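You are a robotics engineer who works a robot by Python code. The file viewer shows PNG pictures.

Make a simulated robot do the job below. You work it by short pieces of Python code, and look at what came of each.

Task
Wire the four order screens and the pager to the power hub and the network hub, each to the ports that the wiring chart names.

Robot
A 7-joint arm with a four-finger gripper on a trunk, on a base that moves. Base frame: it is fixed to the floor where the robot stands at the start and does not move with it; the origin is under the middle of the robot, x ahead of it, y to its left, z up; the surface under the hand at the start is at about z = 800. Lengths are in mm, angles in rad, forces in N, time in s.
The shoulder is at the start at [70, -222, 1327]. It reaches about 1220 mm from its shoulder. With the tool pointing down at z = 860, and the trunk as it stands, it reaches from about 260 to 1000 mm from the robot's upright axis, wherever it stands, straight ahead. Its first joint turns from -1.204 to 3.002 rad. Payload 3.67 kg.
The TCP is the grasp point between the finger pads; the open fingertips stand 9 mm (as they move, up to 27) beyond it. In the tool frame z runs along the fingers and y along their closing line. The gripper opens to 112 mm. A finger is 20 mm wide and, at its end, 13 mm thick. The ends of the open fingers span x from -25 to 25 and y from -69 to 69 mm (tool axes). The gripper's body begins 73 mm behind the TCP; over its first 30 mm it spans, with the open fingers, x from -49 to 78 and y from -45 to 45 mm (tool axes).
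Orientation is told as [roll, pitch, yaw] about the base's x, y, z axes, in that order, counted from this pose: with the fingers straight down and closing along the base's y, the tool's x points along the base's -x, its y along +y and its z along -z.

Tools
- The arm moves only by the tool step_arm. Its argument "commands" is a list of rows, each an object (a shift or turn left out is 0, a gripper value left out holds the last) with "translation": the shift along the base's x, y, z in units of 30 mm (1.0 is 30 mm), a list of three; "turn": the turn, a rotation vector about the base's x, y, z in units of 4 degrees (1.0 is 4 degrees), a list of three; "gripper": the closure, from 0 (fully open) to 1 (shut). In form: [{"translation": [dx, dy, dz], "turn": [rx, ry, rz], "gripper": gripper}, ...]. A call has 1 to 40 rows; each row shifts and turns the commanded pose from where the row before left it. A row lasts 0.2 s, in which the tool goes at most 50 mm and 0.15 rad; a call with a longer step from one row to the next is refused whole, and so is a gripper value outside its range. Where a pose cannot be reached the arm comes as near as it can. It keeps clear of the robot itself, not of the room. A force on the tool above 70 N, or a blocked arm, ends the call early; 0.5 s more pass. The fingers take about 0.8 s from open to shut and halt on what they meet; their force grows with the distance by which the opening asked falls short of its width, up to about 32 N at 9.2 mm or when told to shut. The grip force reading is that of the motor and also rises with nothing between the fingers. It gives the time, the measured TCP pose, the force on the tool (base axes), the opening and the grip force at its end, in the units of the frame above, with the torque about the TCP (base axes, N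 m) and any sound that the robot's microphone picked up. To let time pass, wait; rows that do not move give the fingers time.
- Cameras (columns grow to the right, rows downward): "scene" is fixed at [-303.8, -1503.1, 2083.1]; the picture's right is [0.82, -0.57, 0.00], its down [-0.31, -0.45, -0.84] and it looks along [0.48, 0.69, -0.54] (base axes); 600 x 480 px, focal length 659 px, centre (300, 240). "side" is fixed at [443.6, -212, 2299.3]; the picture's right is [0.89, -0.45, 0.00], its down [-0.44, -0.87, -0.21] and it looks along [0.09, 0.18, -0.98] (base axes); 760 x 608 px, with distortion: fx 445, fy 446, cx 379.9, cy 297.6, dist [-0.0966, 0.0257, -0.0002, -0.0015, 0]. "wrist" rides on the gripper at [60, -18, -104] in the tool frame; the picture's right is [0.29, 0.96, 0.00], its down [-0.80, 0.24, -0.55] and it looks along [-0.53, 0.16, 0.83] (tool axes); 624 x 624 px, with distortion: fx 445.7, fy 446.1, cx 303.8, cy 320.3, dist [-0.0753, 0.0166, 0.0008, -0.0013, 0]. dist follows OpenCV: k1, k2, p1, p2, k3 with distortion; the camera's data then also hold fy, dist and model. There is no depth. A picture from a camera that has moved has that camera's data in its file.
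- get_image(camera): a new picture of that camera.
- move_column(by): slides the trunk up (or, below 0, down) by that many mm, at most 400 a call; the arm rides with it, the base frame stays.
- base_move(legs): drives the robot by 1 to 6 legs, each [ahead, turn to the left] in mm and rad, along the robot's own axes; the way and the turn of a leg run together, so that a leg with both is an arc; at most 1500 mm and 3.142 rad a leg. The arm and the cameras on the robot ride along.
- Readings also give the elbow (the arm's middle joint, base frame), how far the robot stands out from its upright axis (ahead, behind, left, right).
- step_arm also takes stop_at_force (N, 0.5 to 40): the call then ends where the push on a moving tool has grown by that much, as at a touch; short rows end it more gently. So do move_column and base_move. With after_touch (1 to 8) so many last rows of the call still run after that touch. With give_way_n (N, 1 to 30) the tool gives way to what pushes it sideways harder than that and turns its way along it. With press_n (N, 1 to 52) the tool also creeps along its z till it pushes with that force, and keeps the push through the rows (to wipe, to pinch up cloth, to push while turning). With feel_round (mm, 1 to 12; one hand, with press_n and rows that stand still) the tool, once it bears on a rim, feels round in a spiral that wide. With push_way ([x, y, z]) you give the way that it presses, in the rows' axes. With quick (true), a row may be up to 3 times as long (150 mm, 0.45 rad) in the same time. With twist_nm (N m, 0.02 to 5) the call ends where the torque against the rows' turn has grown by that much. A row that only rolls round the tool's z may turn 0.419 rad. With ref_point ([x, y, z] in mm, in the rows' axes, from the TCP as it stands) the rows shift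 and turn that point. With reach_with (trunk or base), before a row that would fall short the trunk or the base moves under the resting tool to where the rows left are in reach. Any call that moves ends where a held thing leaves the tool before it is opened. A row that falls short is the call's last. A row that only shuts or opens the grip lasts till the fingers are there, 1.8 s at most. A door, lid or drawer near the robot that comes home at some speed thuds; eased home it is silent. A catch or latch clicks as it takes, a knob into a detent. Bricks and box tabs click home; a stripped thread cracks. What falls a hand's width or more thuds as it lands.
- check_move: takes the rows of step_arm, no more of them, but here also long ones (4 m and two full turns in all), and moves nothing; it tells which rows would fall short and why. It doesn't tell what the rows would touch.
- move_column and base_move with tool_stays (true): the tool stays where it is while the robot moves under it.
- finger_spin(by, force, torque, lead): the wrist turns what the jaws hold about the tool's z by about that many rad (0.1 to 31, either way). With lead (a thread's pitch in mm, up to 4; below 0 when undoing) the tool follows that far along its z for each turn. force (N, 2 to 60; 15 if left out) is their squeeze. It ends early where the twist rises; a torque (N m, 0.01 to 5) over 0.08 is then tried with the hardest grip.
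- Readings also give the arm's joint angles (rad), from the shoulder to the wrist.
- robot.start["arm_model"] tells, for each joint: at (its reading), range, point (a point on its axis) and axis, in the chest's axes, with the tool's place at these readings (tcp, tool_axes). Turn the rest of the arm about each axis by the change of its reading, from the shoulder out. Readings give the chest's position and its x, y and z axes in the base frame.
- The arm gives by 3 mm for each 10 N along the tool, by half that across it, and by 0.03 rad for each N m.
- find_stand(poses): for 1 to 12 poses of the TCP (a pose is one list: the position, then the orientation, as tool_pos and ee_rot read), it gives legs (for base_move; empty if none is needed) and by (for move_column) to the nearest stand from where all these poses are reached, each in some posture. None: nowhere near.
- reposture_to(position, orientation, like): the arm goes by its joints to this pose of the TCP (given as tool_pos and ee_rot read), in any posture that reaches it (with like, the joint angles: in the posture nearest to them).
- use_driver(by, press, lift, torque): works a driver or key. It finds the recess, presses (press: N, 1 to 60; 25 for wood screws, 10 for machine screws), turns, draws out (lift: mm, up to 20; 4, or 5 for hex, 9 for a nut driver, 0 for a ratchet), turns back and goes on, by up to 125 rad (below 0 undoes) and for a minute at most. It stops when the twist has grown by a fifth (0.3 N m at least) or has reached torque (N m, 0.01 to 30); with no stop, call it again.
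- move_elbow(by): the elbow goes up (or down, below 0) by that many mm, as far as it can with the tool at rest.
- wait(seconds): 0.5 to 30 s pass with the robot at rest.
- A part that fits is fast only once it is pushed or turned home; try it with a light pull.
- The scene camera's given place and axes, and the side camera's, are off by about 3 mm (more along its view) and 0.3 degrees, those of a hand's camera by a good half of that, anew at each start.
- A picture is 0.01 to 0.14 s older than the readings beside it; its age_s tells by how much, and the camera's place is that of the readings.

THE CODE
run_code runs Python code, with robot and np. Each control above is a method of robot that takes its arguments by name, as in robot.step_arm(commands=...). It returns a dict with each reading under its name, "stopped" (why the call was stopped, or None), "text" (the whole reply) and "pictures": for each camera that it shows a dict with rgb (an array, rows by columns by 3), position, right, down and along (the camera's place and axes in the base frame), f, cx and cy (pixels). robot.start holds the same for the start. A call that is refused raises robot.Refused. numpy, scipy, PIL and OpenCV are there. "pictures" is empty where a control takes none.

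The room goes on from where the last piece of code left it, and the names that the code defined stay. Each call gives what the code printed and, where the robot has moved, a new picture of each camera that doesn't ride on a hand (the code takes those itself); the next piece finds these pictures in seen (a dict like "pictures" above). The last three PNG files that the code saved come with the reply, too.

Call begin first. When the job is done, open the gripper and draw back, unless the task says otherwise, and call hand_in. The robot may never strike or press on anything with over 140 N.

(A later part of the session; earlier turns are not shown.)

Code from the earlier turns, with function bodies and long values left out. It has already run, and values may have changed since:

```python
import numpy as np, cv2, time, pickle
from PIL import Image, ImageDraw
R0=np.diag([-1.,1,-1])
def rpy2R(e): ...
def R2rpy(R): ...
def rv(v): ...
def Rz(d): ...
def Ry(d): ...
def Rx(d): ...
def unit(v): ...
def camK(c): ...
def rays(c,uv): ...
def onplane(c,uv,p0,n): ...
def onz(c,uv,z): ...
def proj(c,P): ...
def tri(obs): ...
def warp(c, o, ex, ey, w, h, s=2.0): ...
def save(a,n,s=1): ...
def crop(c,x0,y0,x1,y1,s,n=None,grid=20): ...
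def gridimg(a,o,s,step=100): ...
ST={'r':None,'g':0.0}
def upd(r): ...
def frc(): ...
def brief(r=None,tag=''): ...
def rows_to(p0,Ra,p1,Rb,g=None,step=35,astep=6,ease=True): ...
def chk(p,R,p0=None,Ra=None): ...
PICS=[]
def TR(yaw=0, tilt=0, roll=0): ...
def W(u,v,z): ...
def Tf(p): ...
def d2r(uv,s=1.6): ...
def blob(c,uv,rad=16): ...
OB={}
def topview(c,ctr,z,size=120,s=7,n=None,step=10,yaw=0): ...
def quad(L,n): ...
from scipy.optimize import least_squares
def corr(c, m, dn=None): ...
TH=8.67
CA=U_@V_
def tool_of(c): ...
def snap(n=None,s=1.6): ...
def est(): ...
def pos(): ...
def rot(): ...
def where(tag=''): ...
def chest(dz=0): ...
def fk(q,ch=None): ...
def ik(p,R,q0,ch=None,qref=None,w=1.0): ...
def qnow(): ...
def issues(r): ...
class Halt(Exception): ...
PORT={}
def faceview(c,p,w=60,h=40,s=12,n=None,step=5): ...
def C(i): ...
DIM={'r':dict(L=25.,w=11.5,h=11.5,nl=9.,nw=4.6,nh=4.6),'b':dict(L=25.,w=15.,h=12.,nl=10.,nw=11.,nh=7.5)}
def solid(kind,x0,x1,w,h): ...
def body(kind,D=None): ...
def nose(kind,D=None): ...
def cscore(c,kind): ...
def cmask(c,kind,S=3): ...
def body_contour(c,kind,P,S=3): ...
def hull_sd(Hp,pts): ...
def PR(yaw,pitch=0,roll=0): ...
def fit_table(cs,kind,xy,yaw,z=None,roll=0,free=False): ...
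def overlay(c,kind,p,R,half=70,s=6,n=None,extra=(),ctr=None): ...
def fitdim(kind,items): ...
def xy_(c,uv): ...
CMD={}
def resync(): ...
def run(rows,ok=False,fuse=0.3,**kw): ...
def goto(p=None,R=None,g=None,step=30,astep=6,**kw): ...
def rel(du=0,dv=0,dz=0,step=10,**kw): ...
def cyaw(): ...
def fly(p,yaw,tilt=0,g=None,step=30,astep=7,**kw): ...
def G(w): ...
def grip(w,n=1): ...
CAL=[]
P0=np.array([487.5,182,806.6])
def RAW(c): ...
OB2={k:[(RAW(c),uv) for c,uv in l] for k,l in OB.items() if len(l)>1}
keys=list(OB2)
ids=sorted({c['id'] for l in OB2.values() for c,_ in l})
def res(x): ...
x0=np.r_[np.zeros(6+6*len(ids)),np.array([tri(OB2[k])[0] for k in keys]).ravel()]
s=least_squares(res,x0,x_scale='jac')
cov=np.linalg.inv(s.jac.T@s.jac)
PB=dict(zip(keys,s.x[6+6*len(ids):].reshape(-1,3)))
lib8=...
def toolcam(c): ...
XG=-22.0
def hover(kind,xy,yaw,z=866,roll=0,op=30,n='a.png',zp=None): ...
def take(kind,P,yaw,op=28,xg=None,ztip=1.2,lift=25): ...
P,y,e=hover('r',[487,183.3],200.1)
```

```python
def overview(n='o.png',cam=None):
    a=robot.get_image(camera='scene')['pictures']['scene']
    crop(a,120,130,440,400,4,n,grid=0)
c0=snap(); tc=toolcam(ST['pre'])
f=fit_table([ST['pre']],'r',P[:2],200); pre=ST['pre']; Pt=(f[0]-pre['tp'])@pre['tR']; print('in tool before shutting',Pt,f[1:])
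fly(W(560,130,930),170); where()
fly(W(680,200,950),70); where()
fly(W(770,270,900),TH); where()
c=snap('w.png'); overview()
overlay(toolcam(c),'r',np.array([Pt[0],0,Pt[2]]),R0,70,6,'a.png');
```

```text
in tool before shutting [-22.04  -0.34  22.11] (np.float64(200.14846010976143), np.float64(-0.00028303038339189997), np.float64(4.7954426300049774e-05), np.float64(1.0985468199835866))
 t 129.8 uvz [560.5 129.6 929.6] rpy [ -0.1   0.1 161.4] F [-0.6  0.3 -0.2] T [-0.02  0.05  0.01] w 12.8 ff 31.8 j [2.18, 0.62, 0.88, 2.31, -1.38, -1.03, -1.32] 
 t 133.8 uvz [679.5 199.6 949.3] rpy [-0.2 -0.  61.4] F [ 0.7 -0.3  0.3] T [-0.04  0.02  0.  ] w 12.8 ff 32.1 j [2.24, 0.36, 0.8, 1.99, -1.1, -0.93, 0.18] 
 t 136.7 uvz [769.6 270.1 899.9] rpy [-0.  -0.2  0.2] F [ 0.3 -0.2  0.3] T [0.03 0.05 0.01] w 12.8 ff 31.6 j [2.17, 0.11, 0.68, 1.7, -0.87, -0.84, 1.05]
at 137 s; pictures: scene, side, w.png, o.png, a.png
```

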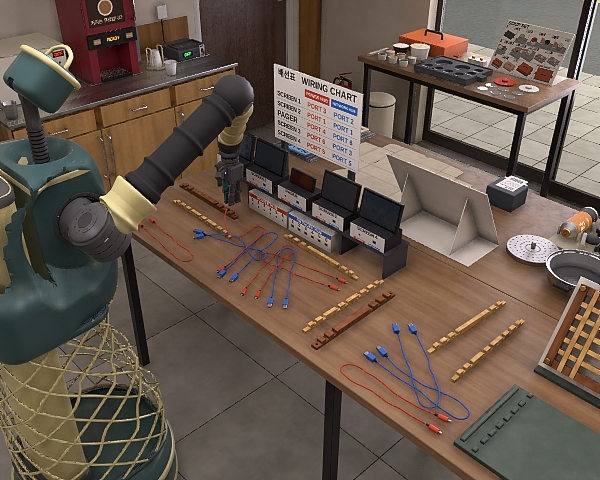

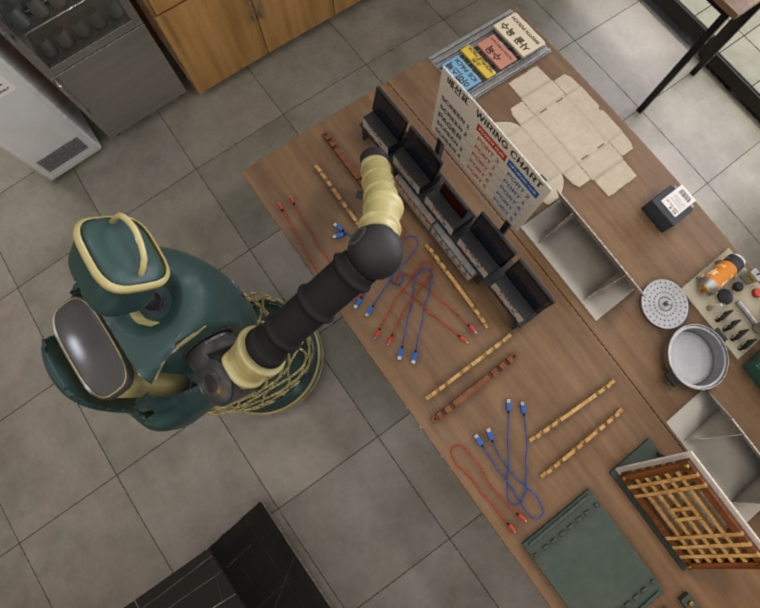

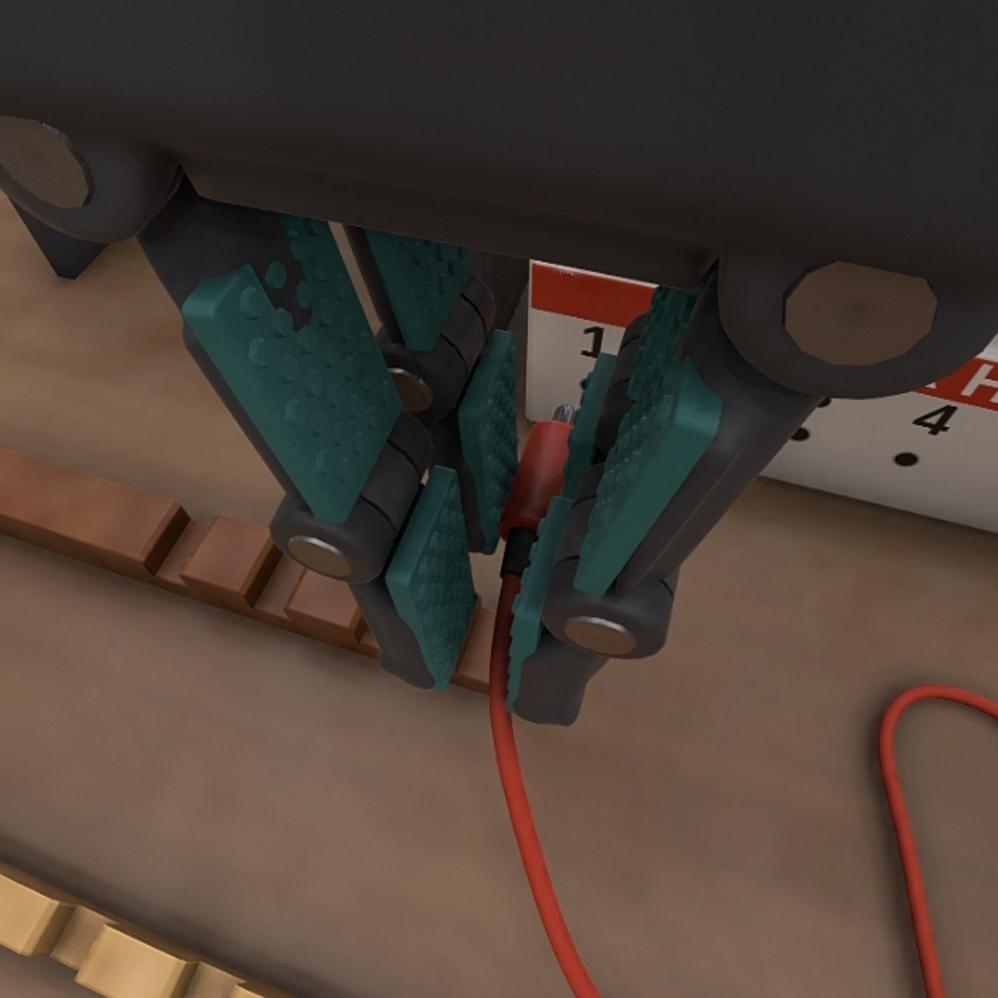

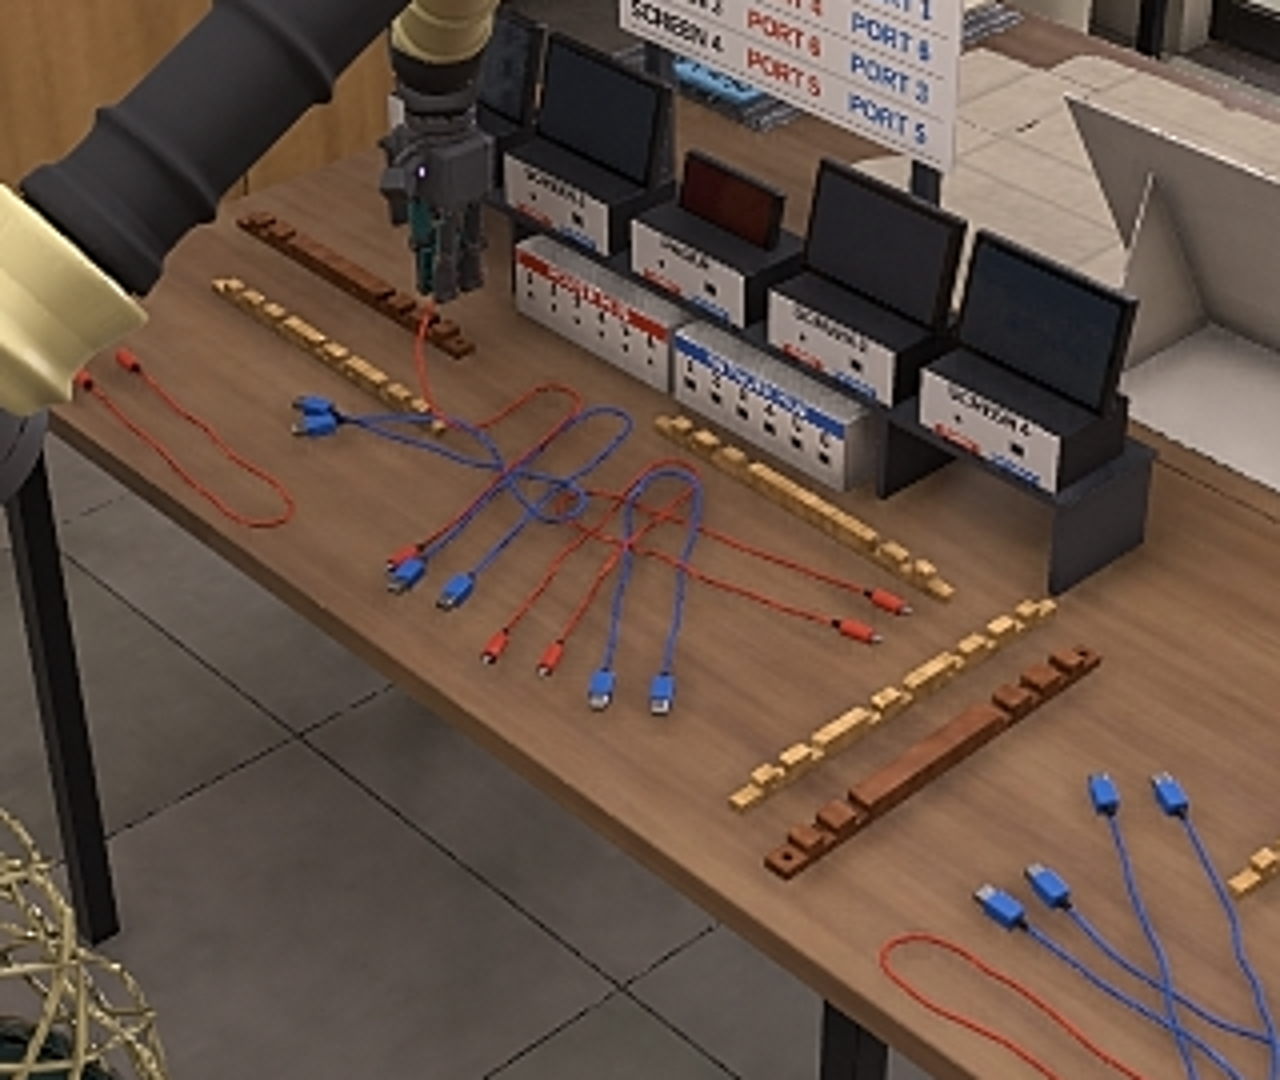

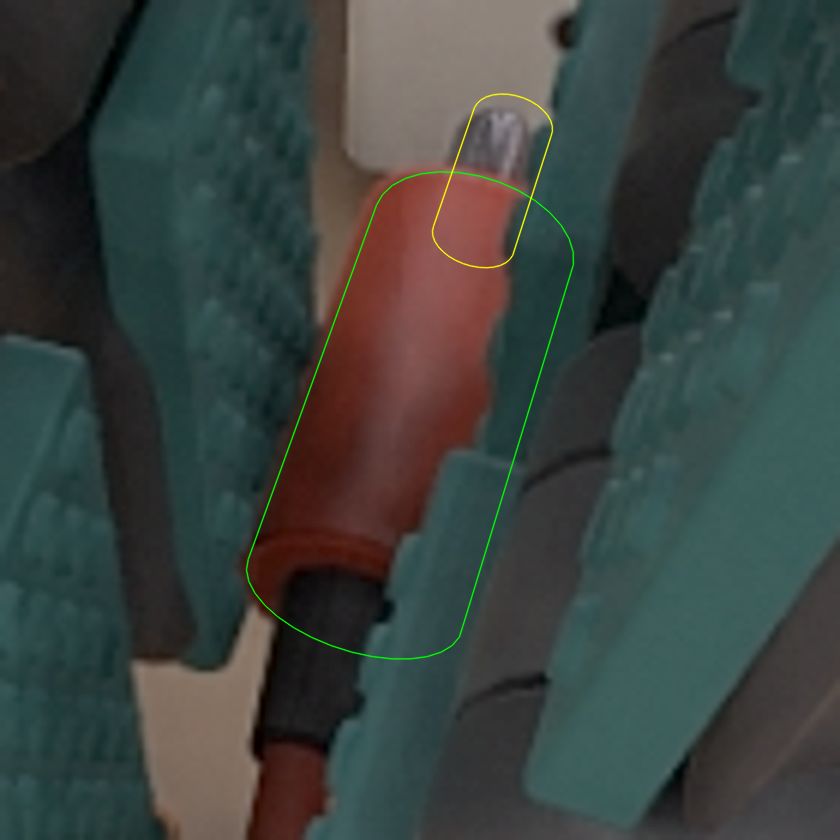

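```python
lib9=r'''
HELD={}
def tipT(): return HELD['p']+HELD['R']@np.array([DIM[HELD['k']]['L']/2+DIM[HELD['k']]['nl'],0,0])
def port_outline(k,du=0):
    p=PORT[k]
    if k[0]=='P' and k[1]!='G' or k[-1]=='p':
        a=np.linspace(0,2*np.pi,32); s=np.c_[3.3*np.cos(a),3.3*np.sin(a)]
    else: s=np.array([[6.5,4.65],[-6.5,4.65],[-6.5,-4.65],[6.5,-4.65]])
    return np.array([W(p[0]+du,p[1]+a,p[2]+b) for a,b in s])
def insR(tilt=0):
    # tool axes that put the held plug square to the face
    return Rz(TH)@Ry(-tilt)@HELD['R'].T
def show(k,n='a.png',c=None,half=60,s=7):
    c=c or snap(); p=c['tp']+c['tR']@HELD['p']; R=c['tR']@HELD['R']; tip=c['tp']+c['tR']@tipT()
    print('tip-port (u,v,z)',Tf(tip)-PORT[k],'cmd',Tf(CMD['p']+CMD['R']@tipT())-PORT[k])
    return c,overlay(c,HELD['k'],p,R,half,s,n,extra=[port_outline(k)],ctr=tip)
def tip_to(k,gap,dv=0,dz=0,R=None,**kw):
    R=insR() if R is None else R
    return goto(W(*(PORT[k]+[-gap,dv,dz]))-R@tipT(),R,**kw)
'''
open('lib9.py','w').write(lib9); exec(lib9)
HELD.update(k='r',p=np.array([-22.04,0.4,22.1]),R=R0.copy())
tip_to('P1',10,0,25,step=20); where()
tip_to('P1',7,step=8,stop_at_force=4); where()
c,_=show('P1'); save(c['rgb'][::-1,::-1].copy(),'w.png',1.6); overview()
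```

```text
t 139.0 uvz [815.8 271.9 872.1] rpy [ 0.  -0.1 -0.3] F [ 0.8  0.3 -0.5] T [-0.02  0.02 -0.02] w 12.8 ff 31.6 j [2.08, 0.09, 0.68, 1.56, -0.87, -0.87, 0.99] 
 t 140.7 uvz [818.6 273.5 848.6] rpy [-0.  -0.1 -0.3] F [ 0.3 -0.5 -0.7] T [-0.02 -0.01  0.  ] w 12.8 ff 32.0 j [2.05, 0.08, 0.66, 1.54, -0.87, -0.84, 0.99] 
tip-port (u,v,z) [-6.69  0.42  0.41] cmd [-6.91  0.11  0.09]
at 141 s; pictures: scene, side, a.png, w.png, o.png
```

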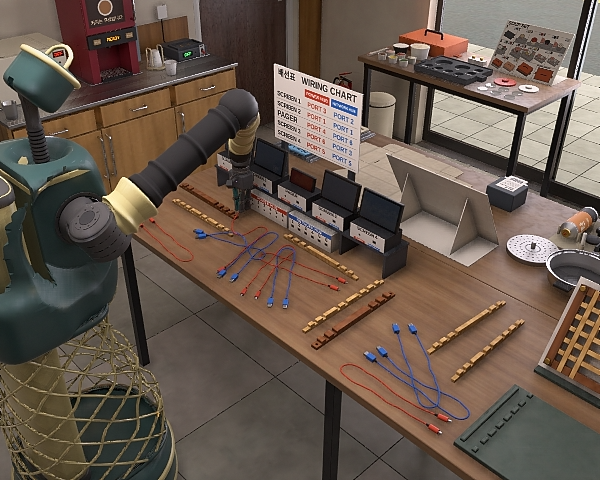

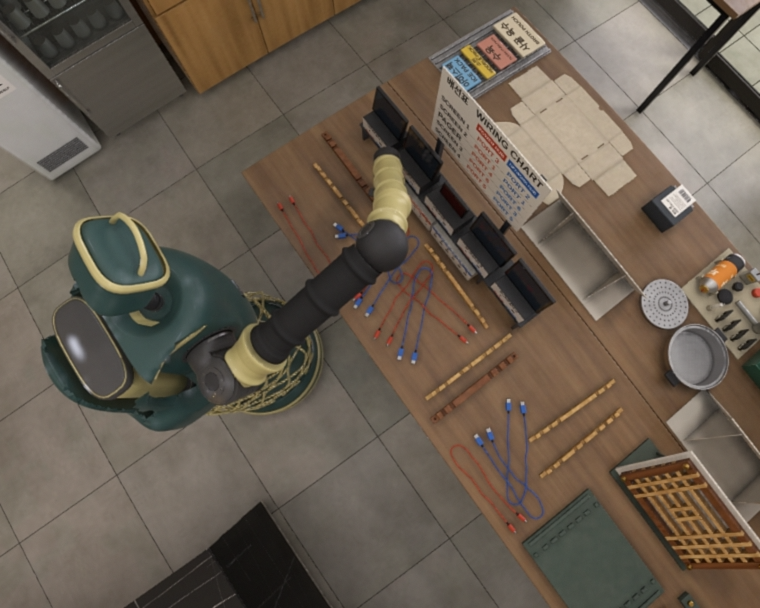

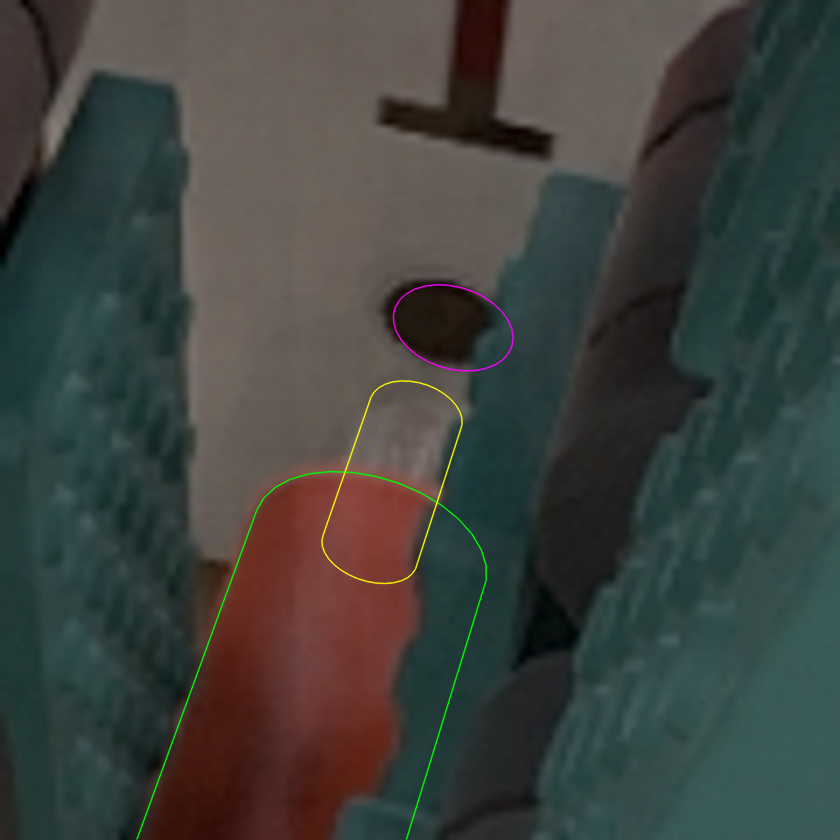

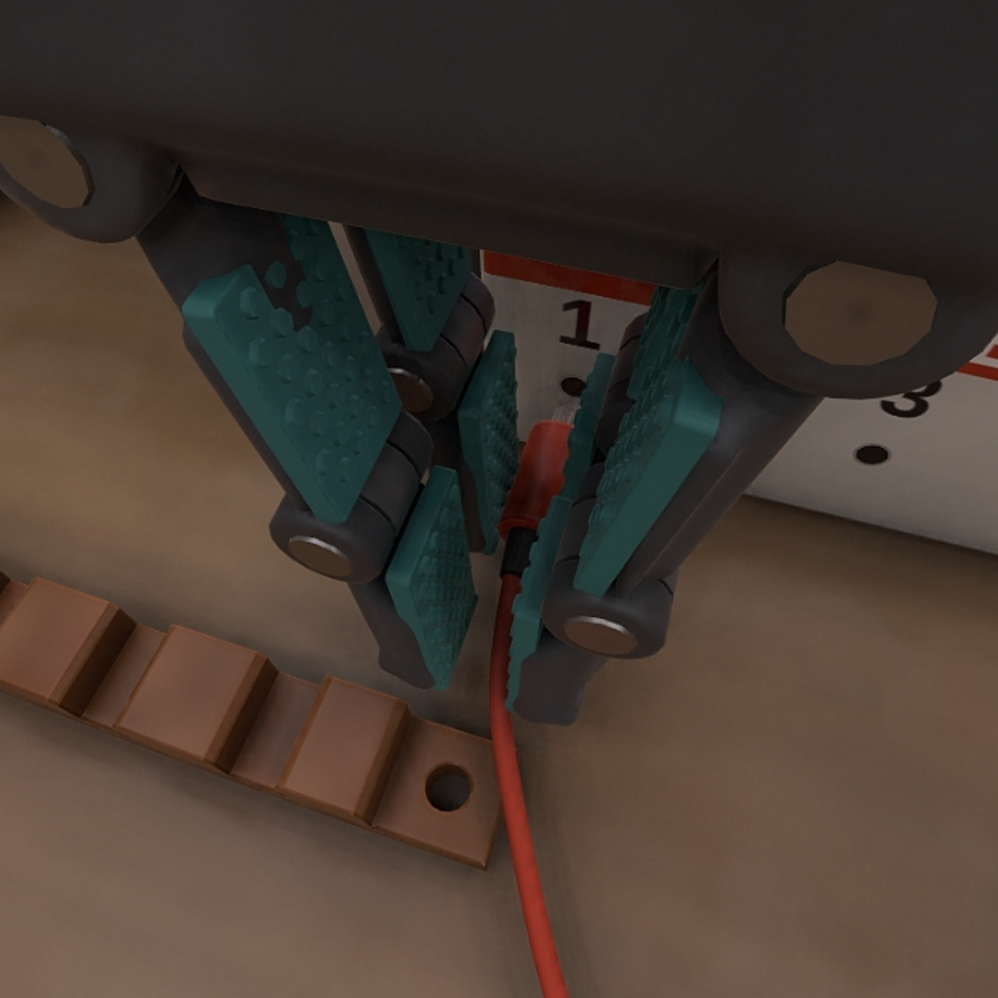

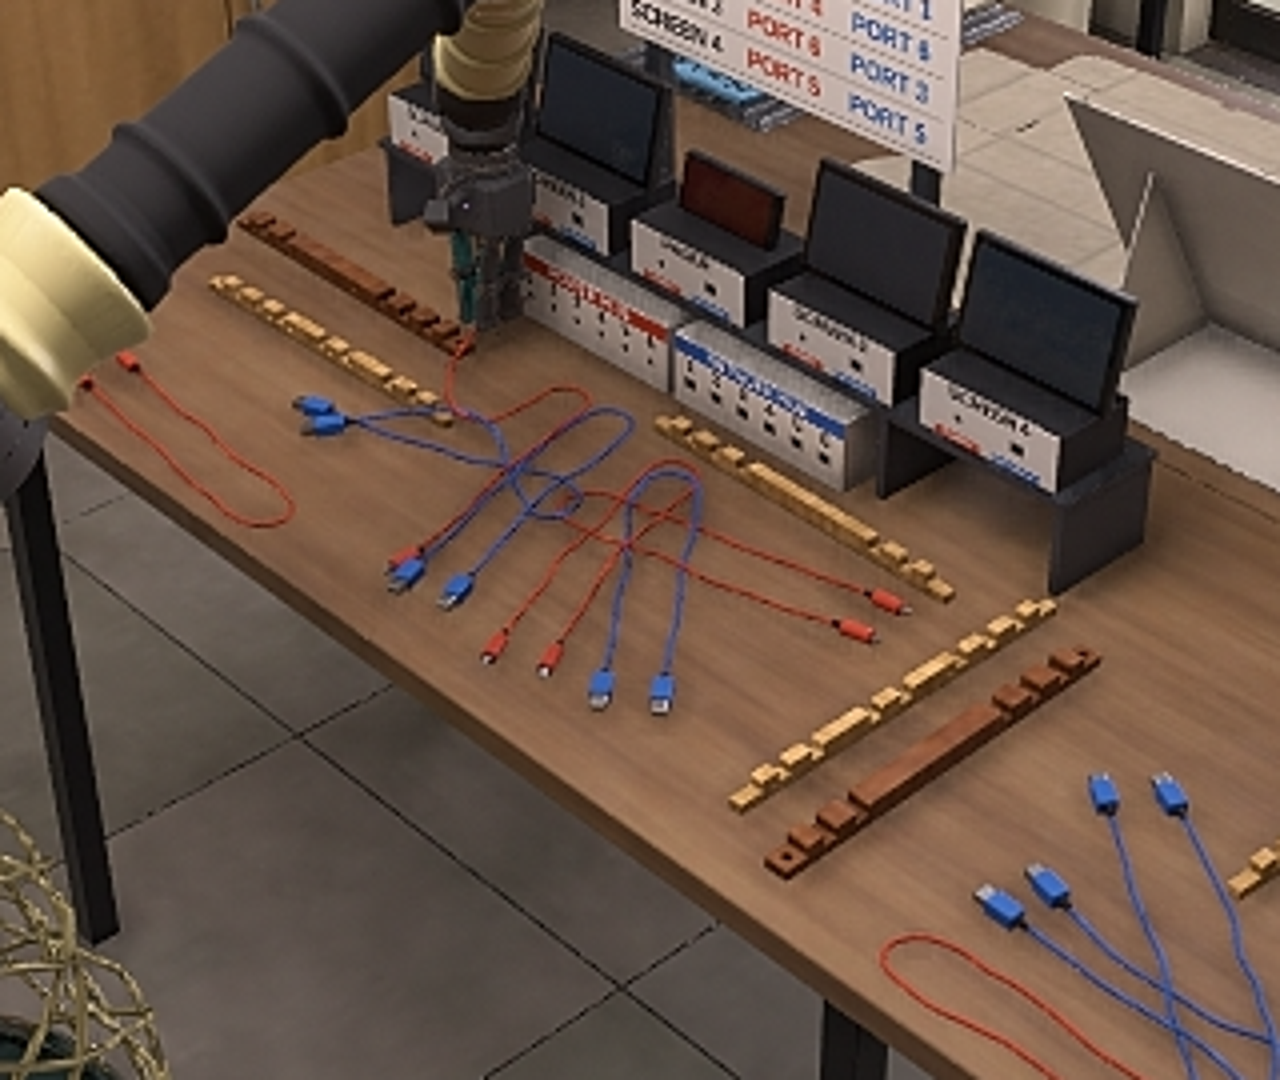

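```python
def issues(r): return [l for l in r['text'].split('\n') if l.strip() and not any(l.startswith(k) for k in('time:','tool_pos','ee_rot','wrist_force','torque:','gripper_width','finger_force','joint angles','elbow:','joints allow','trunk travel','robot x','stands out','chest ','mean '))]
def mF():
    r=ST['r']; return Tf(r.get('mean force',r['wrist_force']))
def nudge(du=0,dv=0,dz=0,still=3,**kw):
    return run([{'translation':(W(du,dv,dz)/30).tolist()}]+[{}]*still,fuse=0,**kw)
def rep(k):
    p,R=est(); print('tip',(Tf(p+R@tipT())-PORT[k]).round(1),'cmd',(Tf(CMD['p']+CMD['R']@tipT())-PORT[k]).round(1),'F',mF().round(1),'T',Tf(ST['r']['torque']).round(2),'w',ST['r']['gripper_width'])
nudge(4); rep('P1')
for i in range(6):
    nudge(2); rep('P1')
    if np.linalg.norm(mF())>7: break
c,_=show('P1')
```

```text
tip [-2.4 -0.6 -0.5] cmd [-2.9  0.1  0.1] F [ 0.1 -0.4 -0.2] T [ 0.01 -0.02  0.03] w 12.8
tip [-2.  -1.7 -1. ] cmd [-0.9  0.1  0.1] F [ 0.1 -0.3  0. ] T [-0.02  0.02  0.05] w 12.8
tip [-0.8 -0.1 -0. ] cmd [1.1 0.1 0.1] F [-1.7  0.6  0.3] T [0.   0.02 0.04] w 12.8
tip [ 1.9 -0.9 -0.6] cmd [3.1 0.1 0.1] F [-4.6  0.4  0.6] T [-0.01  0.06  0.04] w 12.8
tip [ 3.7 -1.7 -0.2] cmd [5.1 0.1 0.1] F [-7.5 -1.7  1.3] T [-0.04  0.11 -0.1 ] w 12.8
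tip-port (u,v,z) [ 3.66 -2.   -0.31] cmd [5.09 0.11 0.09]
at 145 s; pictures: scene, side, a.png
```

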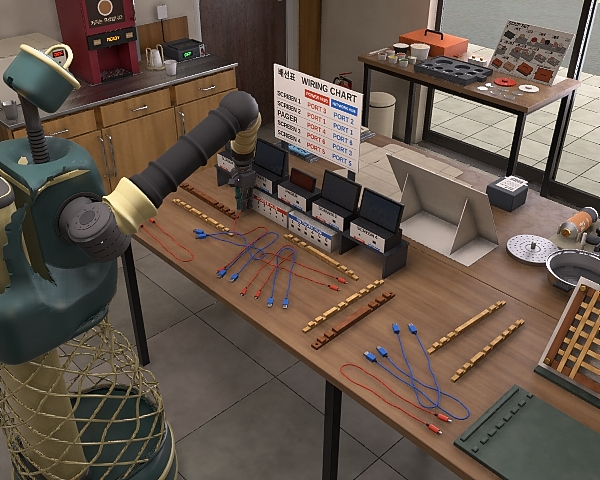

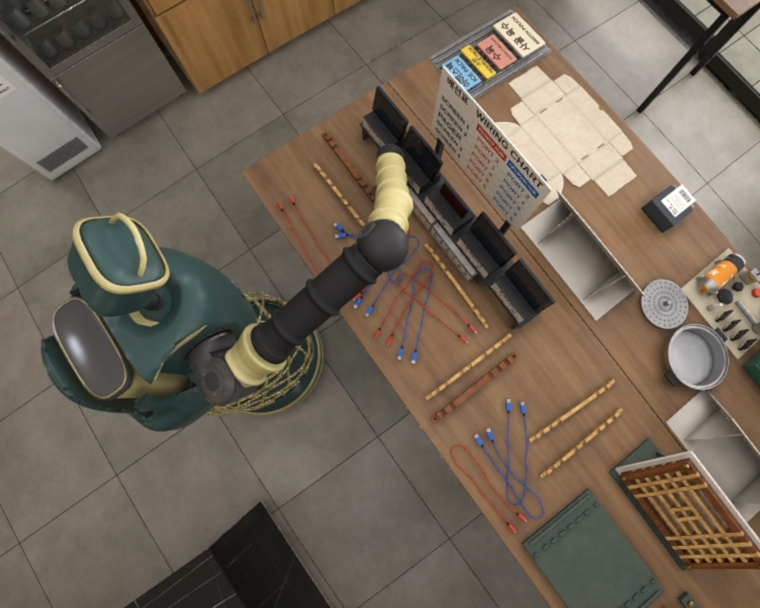

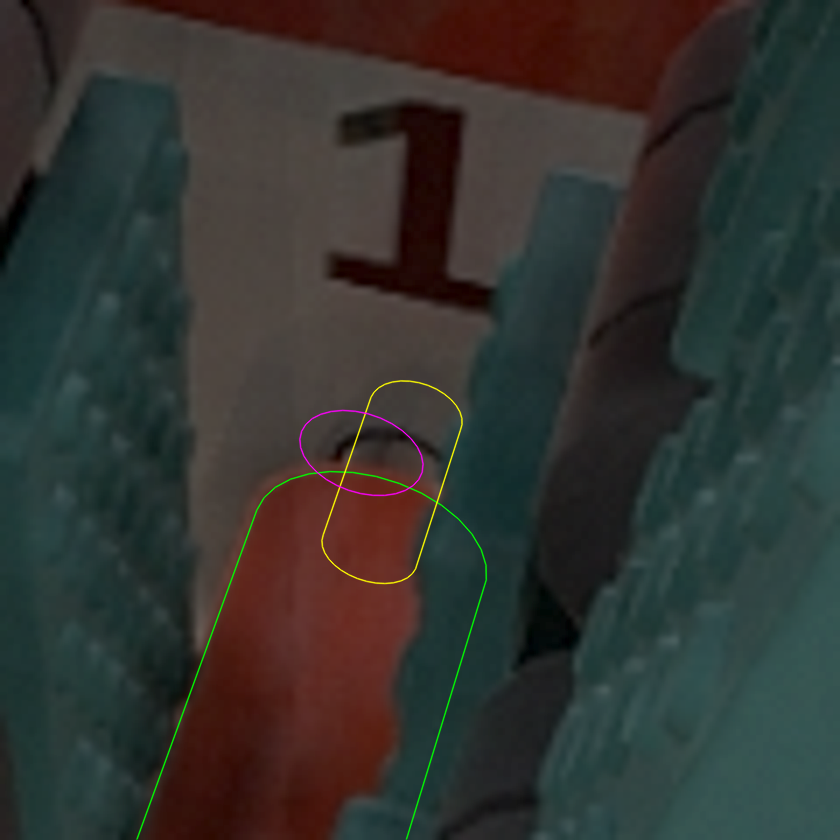

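```python
for i in range(8):
    nudge(1.5); rep('P1')
    if np.linalg.norm(mF())>20: break
c,_=show('P1'); save((255*(c['rgb'][::-1,::-1]/255.)**.7).astype(np.uint8),'w.png',1.6)
```

```text
tip [ 3.4 -0.6 -0.6] cmd [6.6 0.1 0.1] F [-9.7 -2.7  2.4] T [-0.04  0.13 -0.13] w 12.8
tip [3.6 0.3 1. ] cmd [8.1 0.1 0.1] F [-10.3  -1.2   1.9] T [-0.04  0.17  0.  ] w 12.5
  >> ['heard: snap']
tip [ 6.7 -1.4  0.2] cmd [9.6 0.1 0.1] F [-8.   0.2  2.1] T [-0.01  0.12  0.02] w 12.5
tip [ 7.1 -1.1  0.3] cmd [11.1  0.1  0.1] F [-9.1  0.1  1.3] T [-0.01  0.12  0.01] w 12.5
tip [ 7.3 -0.7 -0.1] cmd [12.6  0.1  0.1] F [-13.6  -0.3   2.5] T [-0.    0.23  0.  ] w 12.5
tip [ 8.3  0.4 -0.6] cmd [14.1  0.1  0.1] F [-17.8  -0.8   1.8] T [-0.04  0.35 -0.03] w 12.5
  (off by [-7.69 -1.4   0.59] [-0.37  1.07  0.28] )
tip [ 7.5 -1.2 -0.2] cmd [15.6  0.1  0.1] F [-20.2   0.1   2. ] T [-0.    0.44  0.  ] w 12.5
tip-port (u,v,z) [ 7.32 -1.46 -0.04] cmd [15.59  0.11  0.09]
at 152 s; pictures: scene, side, a.png, w.png
```

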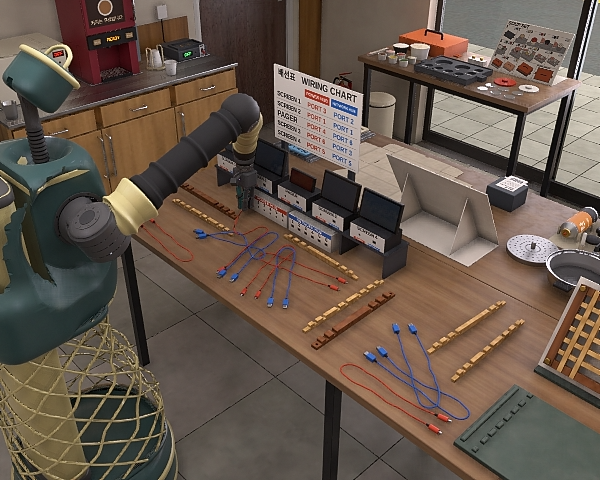

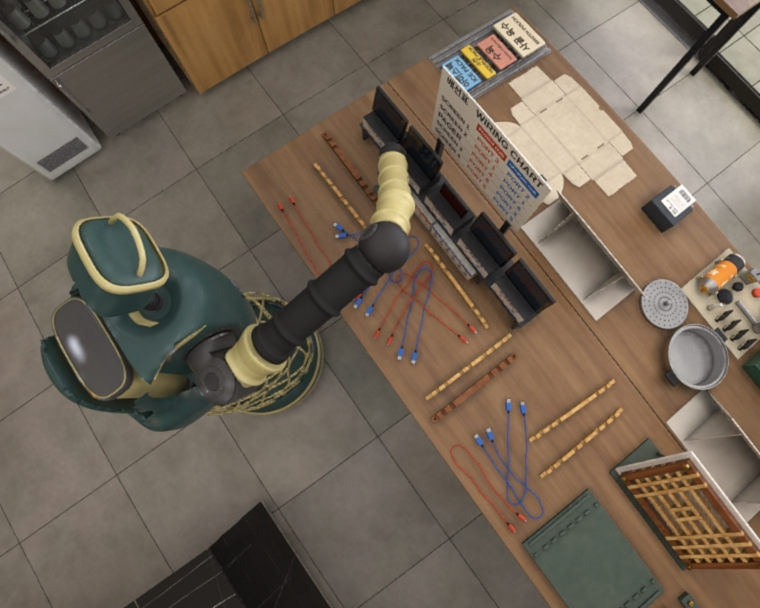

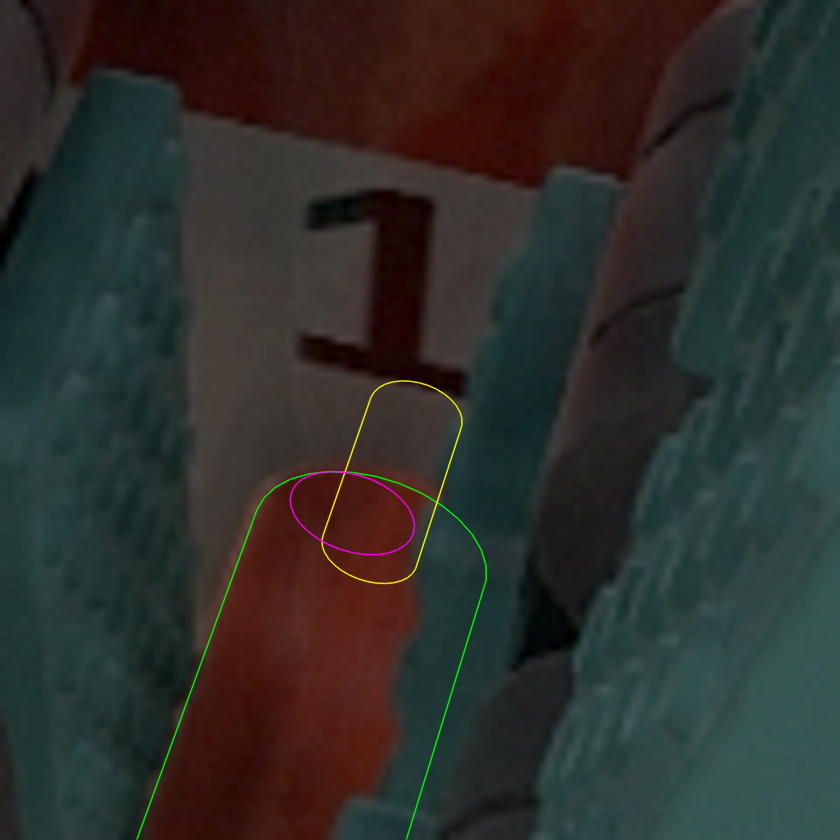

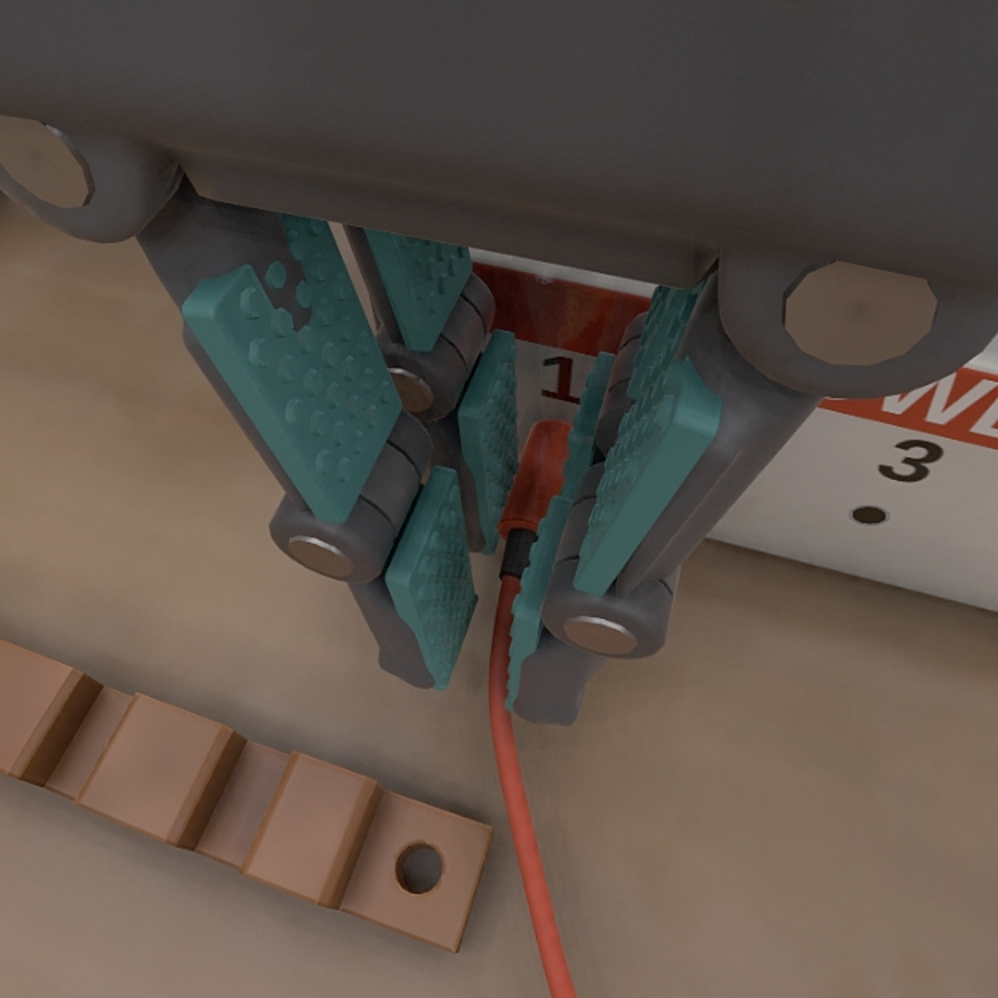

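```python
nudge(-7); rep('P1')
nudge(-1.5); rep('P1')
if mF()[0]<2: nudge(-1); rep('P1')
nudge(mF()[0]/2.5); rep('P1')
grip(20); where()
rel(-6,0,0); rel(-14,0,30,step=8); where()
fly(W(760,250,900),TH,10,g=G(70)); c=snap('w.png')
fly(W(660,90,1050),TH,-15,g=0); c2=snap(); topview(c2,W(660,110,0),803,460,3,'t.png',step=20,yaw=TH);
```

```text
tip [ 7.7 -1.3  0.6] cmd [8.6 0.1 0.1] F [-1.5  0.1  0.5] T [-0.08  0.05 -0.07] w 12.5
tip [ 7.7 -1.3  0.6] cmd [7.1 0.1 0.1] F [ 1.5 -2.   0.3] T [-0.05  0.03 -0.1 ] w 12.5
tip [ 8.1 -0.2  0.6] cmd [6.1 0.1 0.1] F [ 5.1  1.5 -0.2] T [ 0.05 -0.05  0.09] w 12.5
tip [ 7.3 -1.3 -0. ] cmd [8.1 0.1 0.1] F [-0.2  1.  -1.1] T [0.04 0.05 0.09] w 12.5
 t 156.9 uvz [833.  271.  848.9] rpy [-0.1  0.4  0. ] F [-1.  -0.2  0.1] T [ 0.01 -0.    0.02] w 20.4 ff 0.0 j [2.03, 0.08, 0.66, 1.5, -0.86, -0.87, 0.95] 
 t 159.8 uvz [812.4 272.5 878.4] rpy [-0.2  0.4  0.1] F [ 0.5 -0.9 -0.7] T [-0.01  0.03 -0.02] w 20.4 ff 0.1 j [2.09, 0.09, 0.68, 1.56, -0.85, -0.88, 0.97]
at 164 s; pictures: scene, side, w.png, t.png
```

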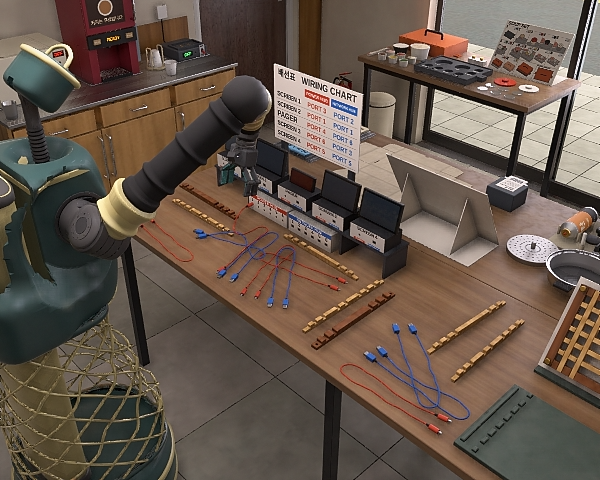

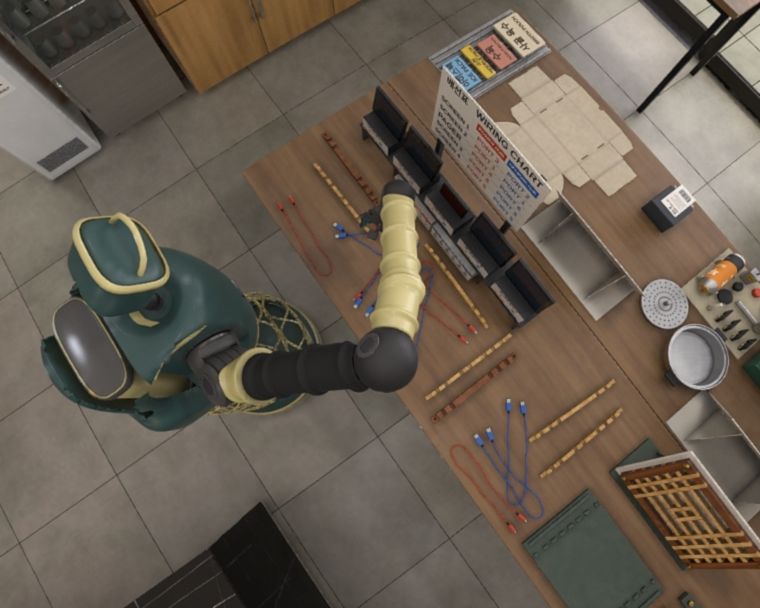

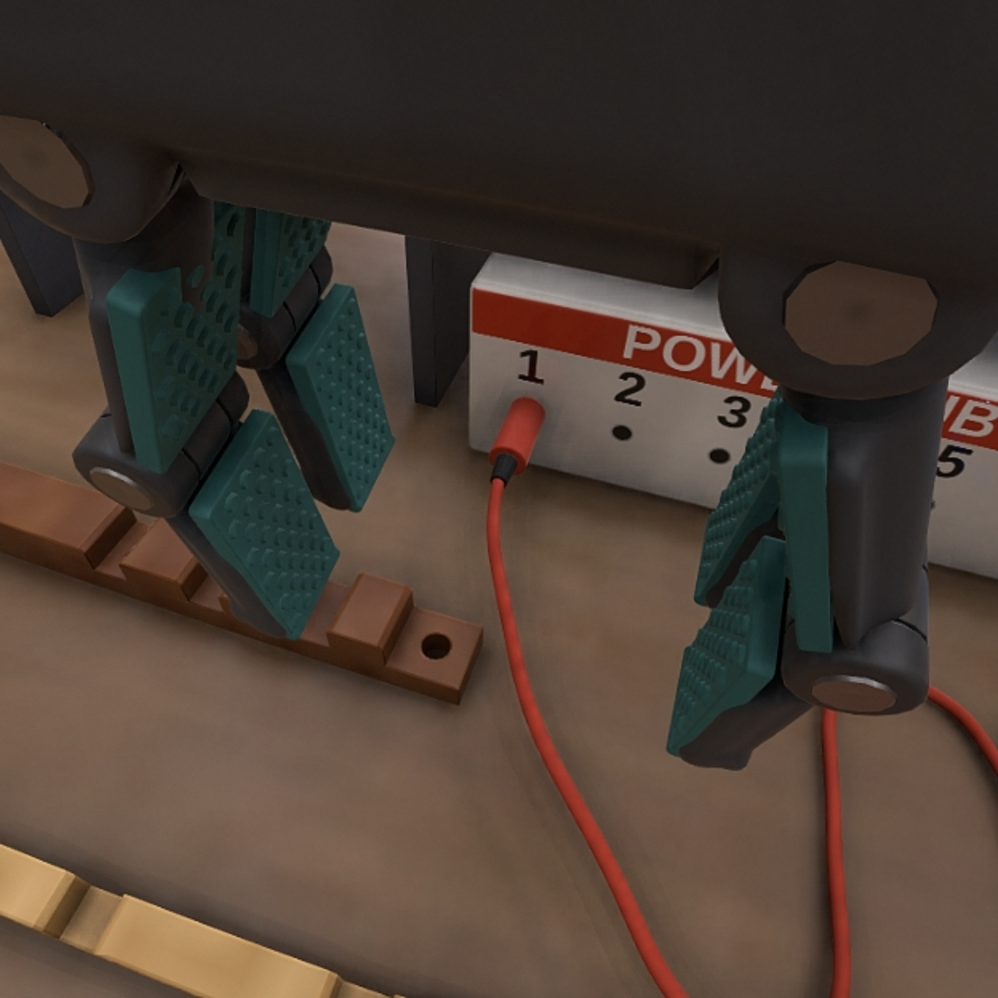

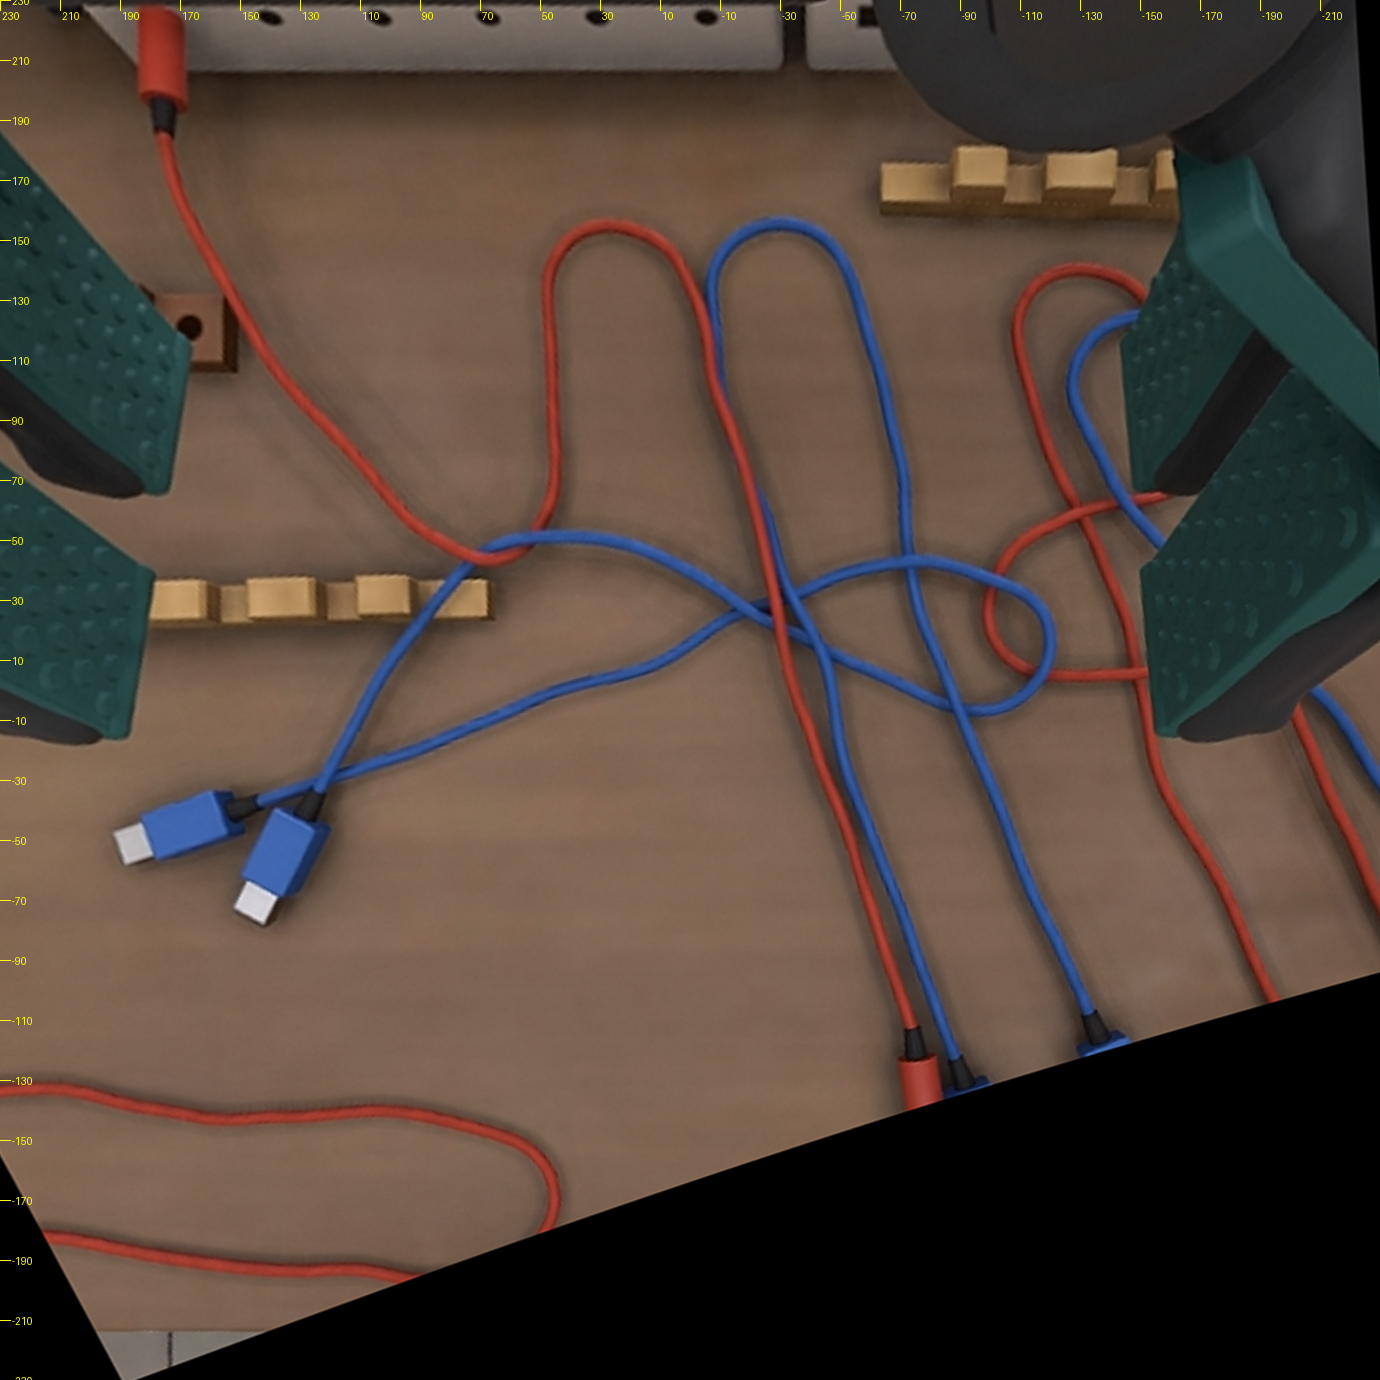

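```python
def survey(u,v,z=1000,n='t.png',size=400,s=3,tilt=-20,yaw=None,du=0):
    fly(W(u,v,z),TH if yaw is None else yaw,tilt,g=0); c=snap()
    topuv(c,u+du,v,size,s,n); return c
def topuv(c,u,v,size=400,s=3,n='t.png',z=804,step=20):
    o=W(u+size/2,v+size/2,z)
    a=warp(c,o,W(0,-1,0),W(-1,0,0),size,size,s); a=(255*(a/255.)**.8).astype(np.uint8)
    im=Image.fromarray(a); d=ImageDraw.Draw(im)
    for V in range(int(v-size/2)//step*step,int(v+size/2)+1,step):
        X=(v+size/2-V)*s; d.line([X,0,X,10],fill=(255,255,0)); d.text((X+2,10),str(V),fill=(255,255,0)); d.line([X,im.height-10,X,im.height],fill=(255,255,0)); d.text((X+2,im.height-22),str(V),fill=(255,255,0))
    for U in range(int(u-size/2)//step*step,int(u+size/2)+1,step):
        Y=(u+size/2-U)*s; d.line([0,Y,10,Y],fill=(255,255,0)); d.text((12,Y-5),str(U),fill=(255,255,0)); d.line([im.width-10,Y,im.width,Y],fill=(255,255,0)); d.text((im.width-32,Y-5),str(U),fill=(255,255,0))
    if n: im.save(n)
    return im
c=survey(545,20,890,size=160,s=7,tilt=-15)
fb=fit_table([c],'b',W(515,15,0)[:2],205); fr=fit_table([c],'r',W(525,35,0)[:2],195)
print(Tf(fb[0]),fb[1]-TH,fb[4],Tf(fr[0]),fr[1]-TH,fr[4])
```

```text
[516.02  14.49 806.5 ] 200.88980607494474 0.7261737294115294 [524.97  33.04 806.6 ] 188.0990634960126 0.34839316186813807
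at 167 s; pictures: scene, side, t.png
```

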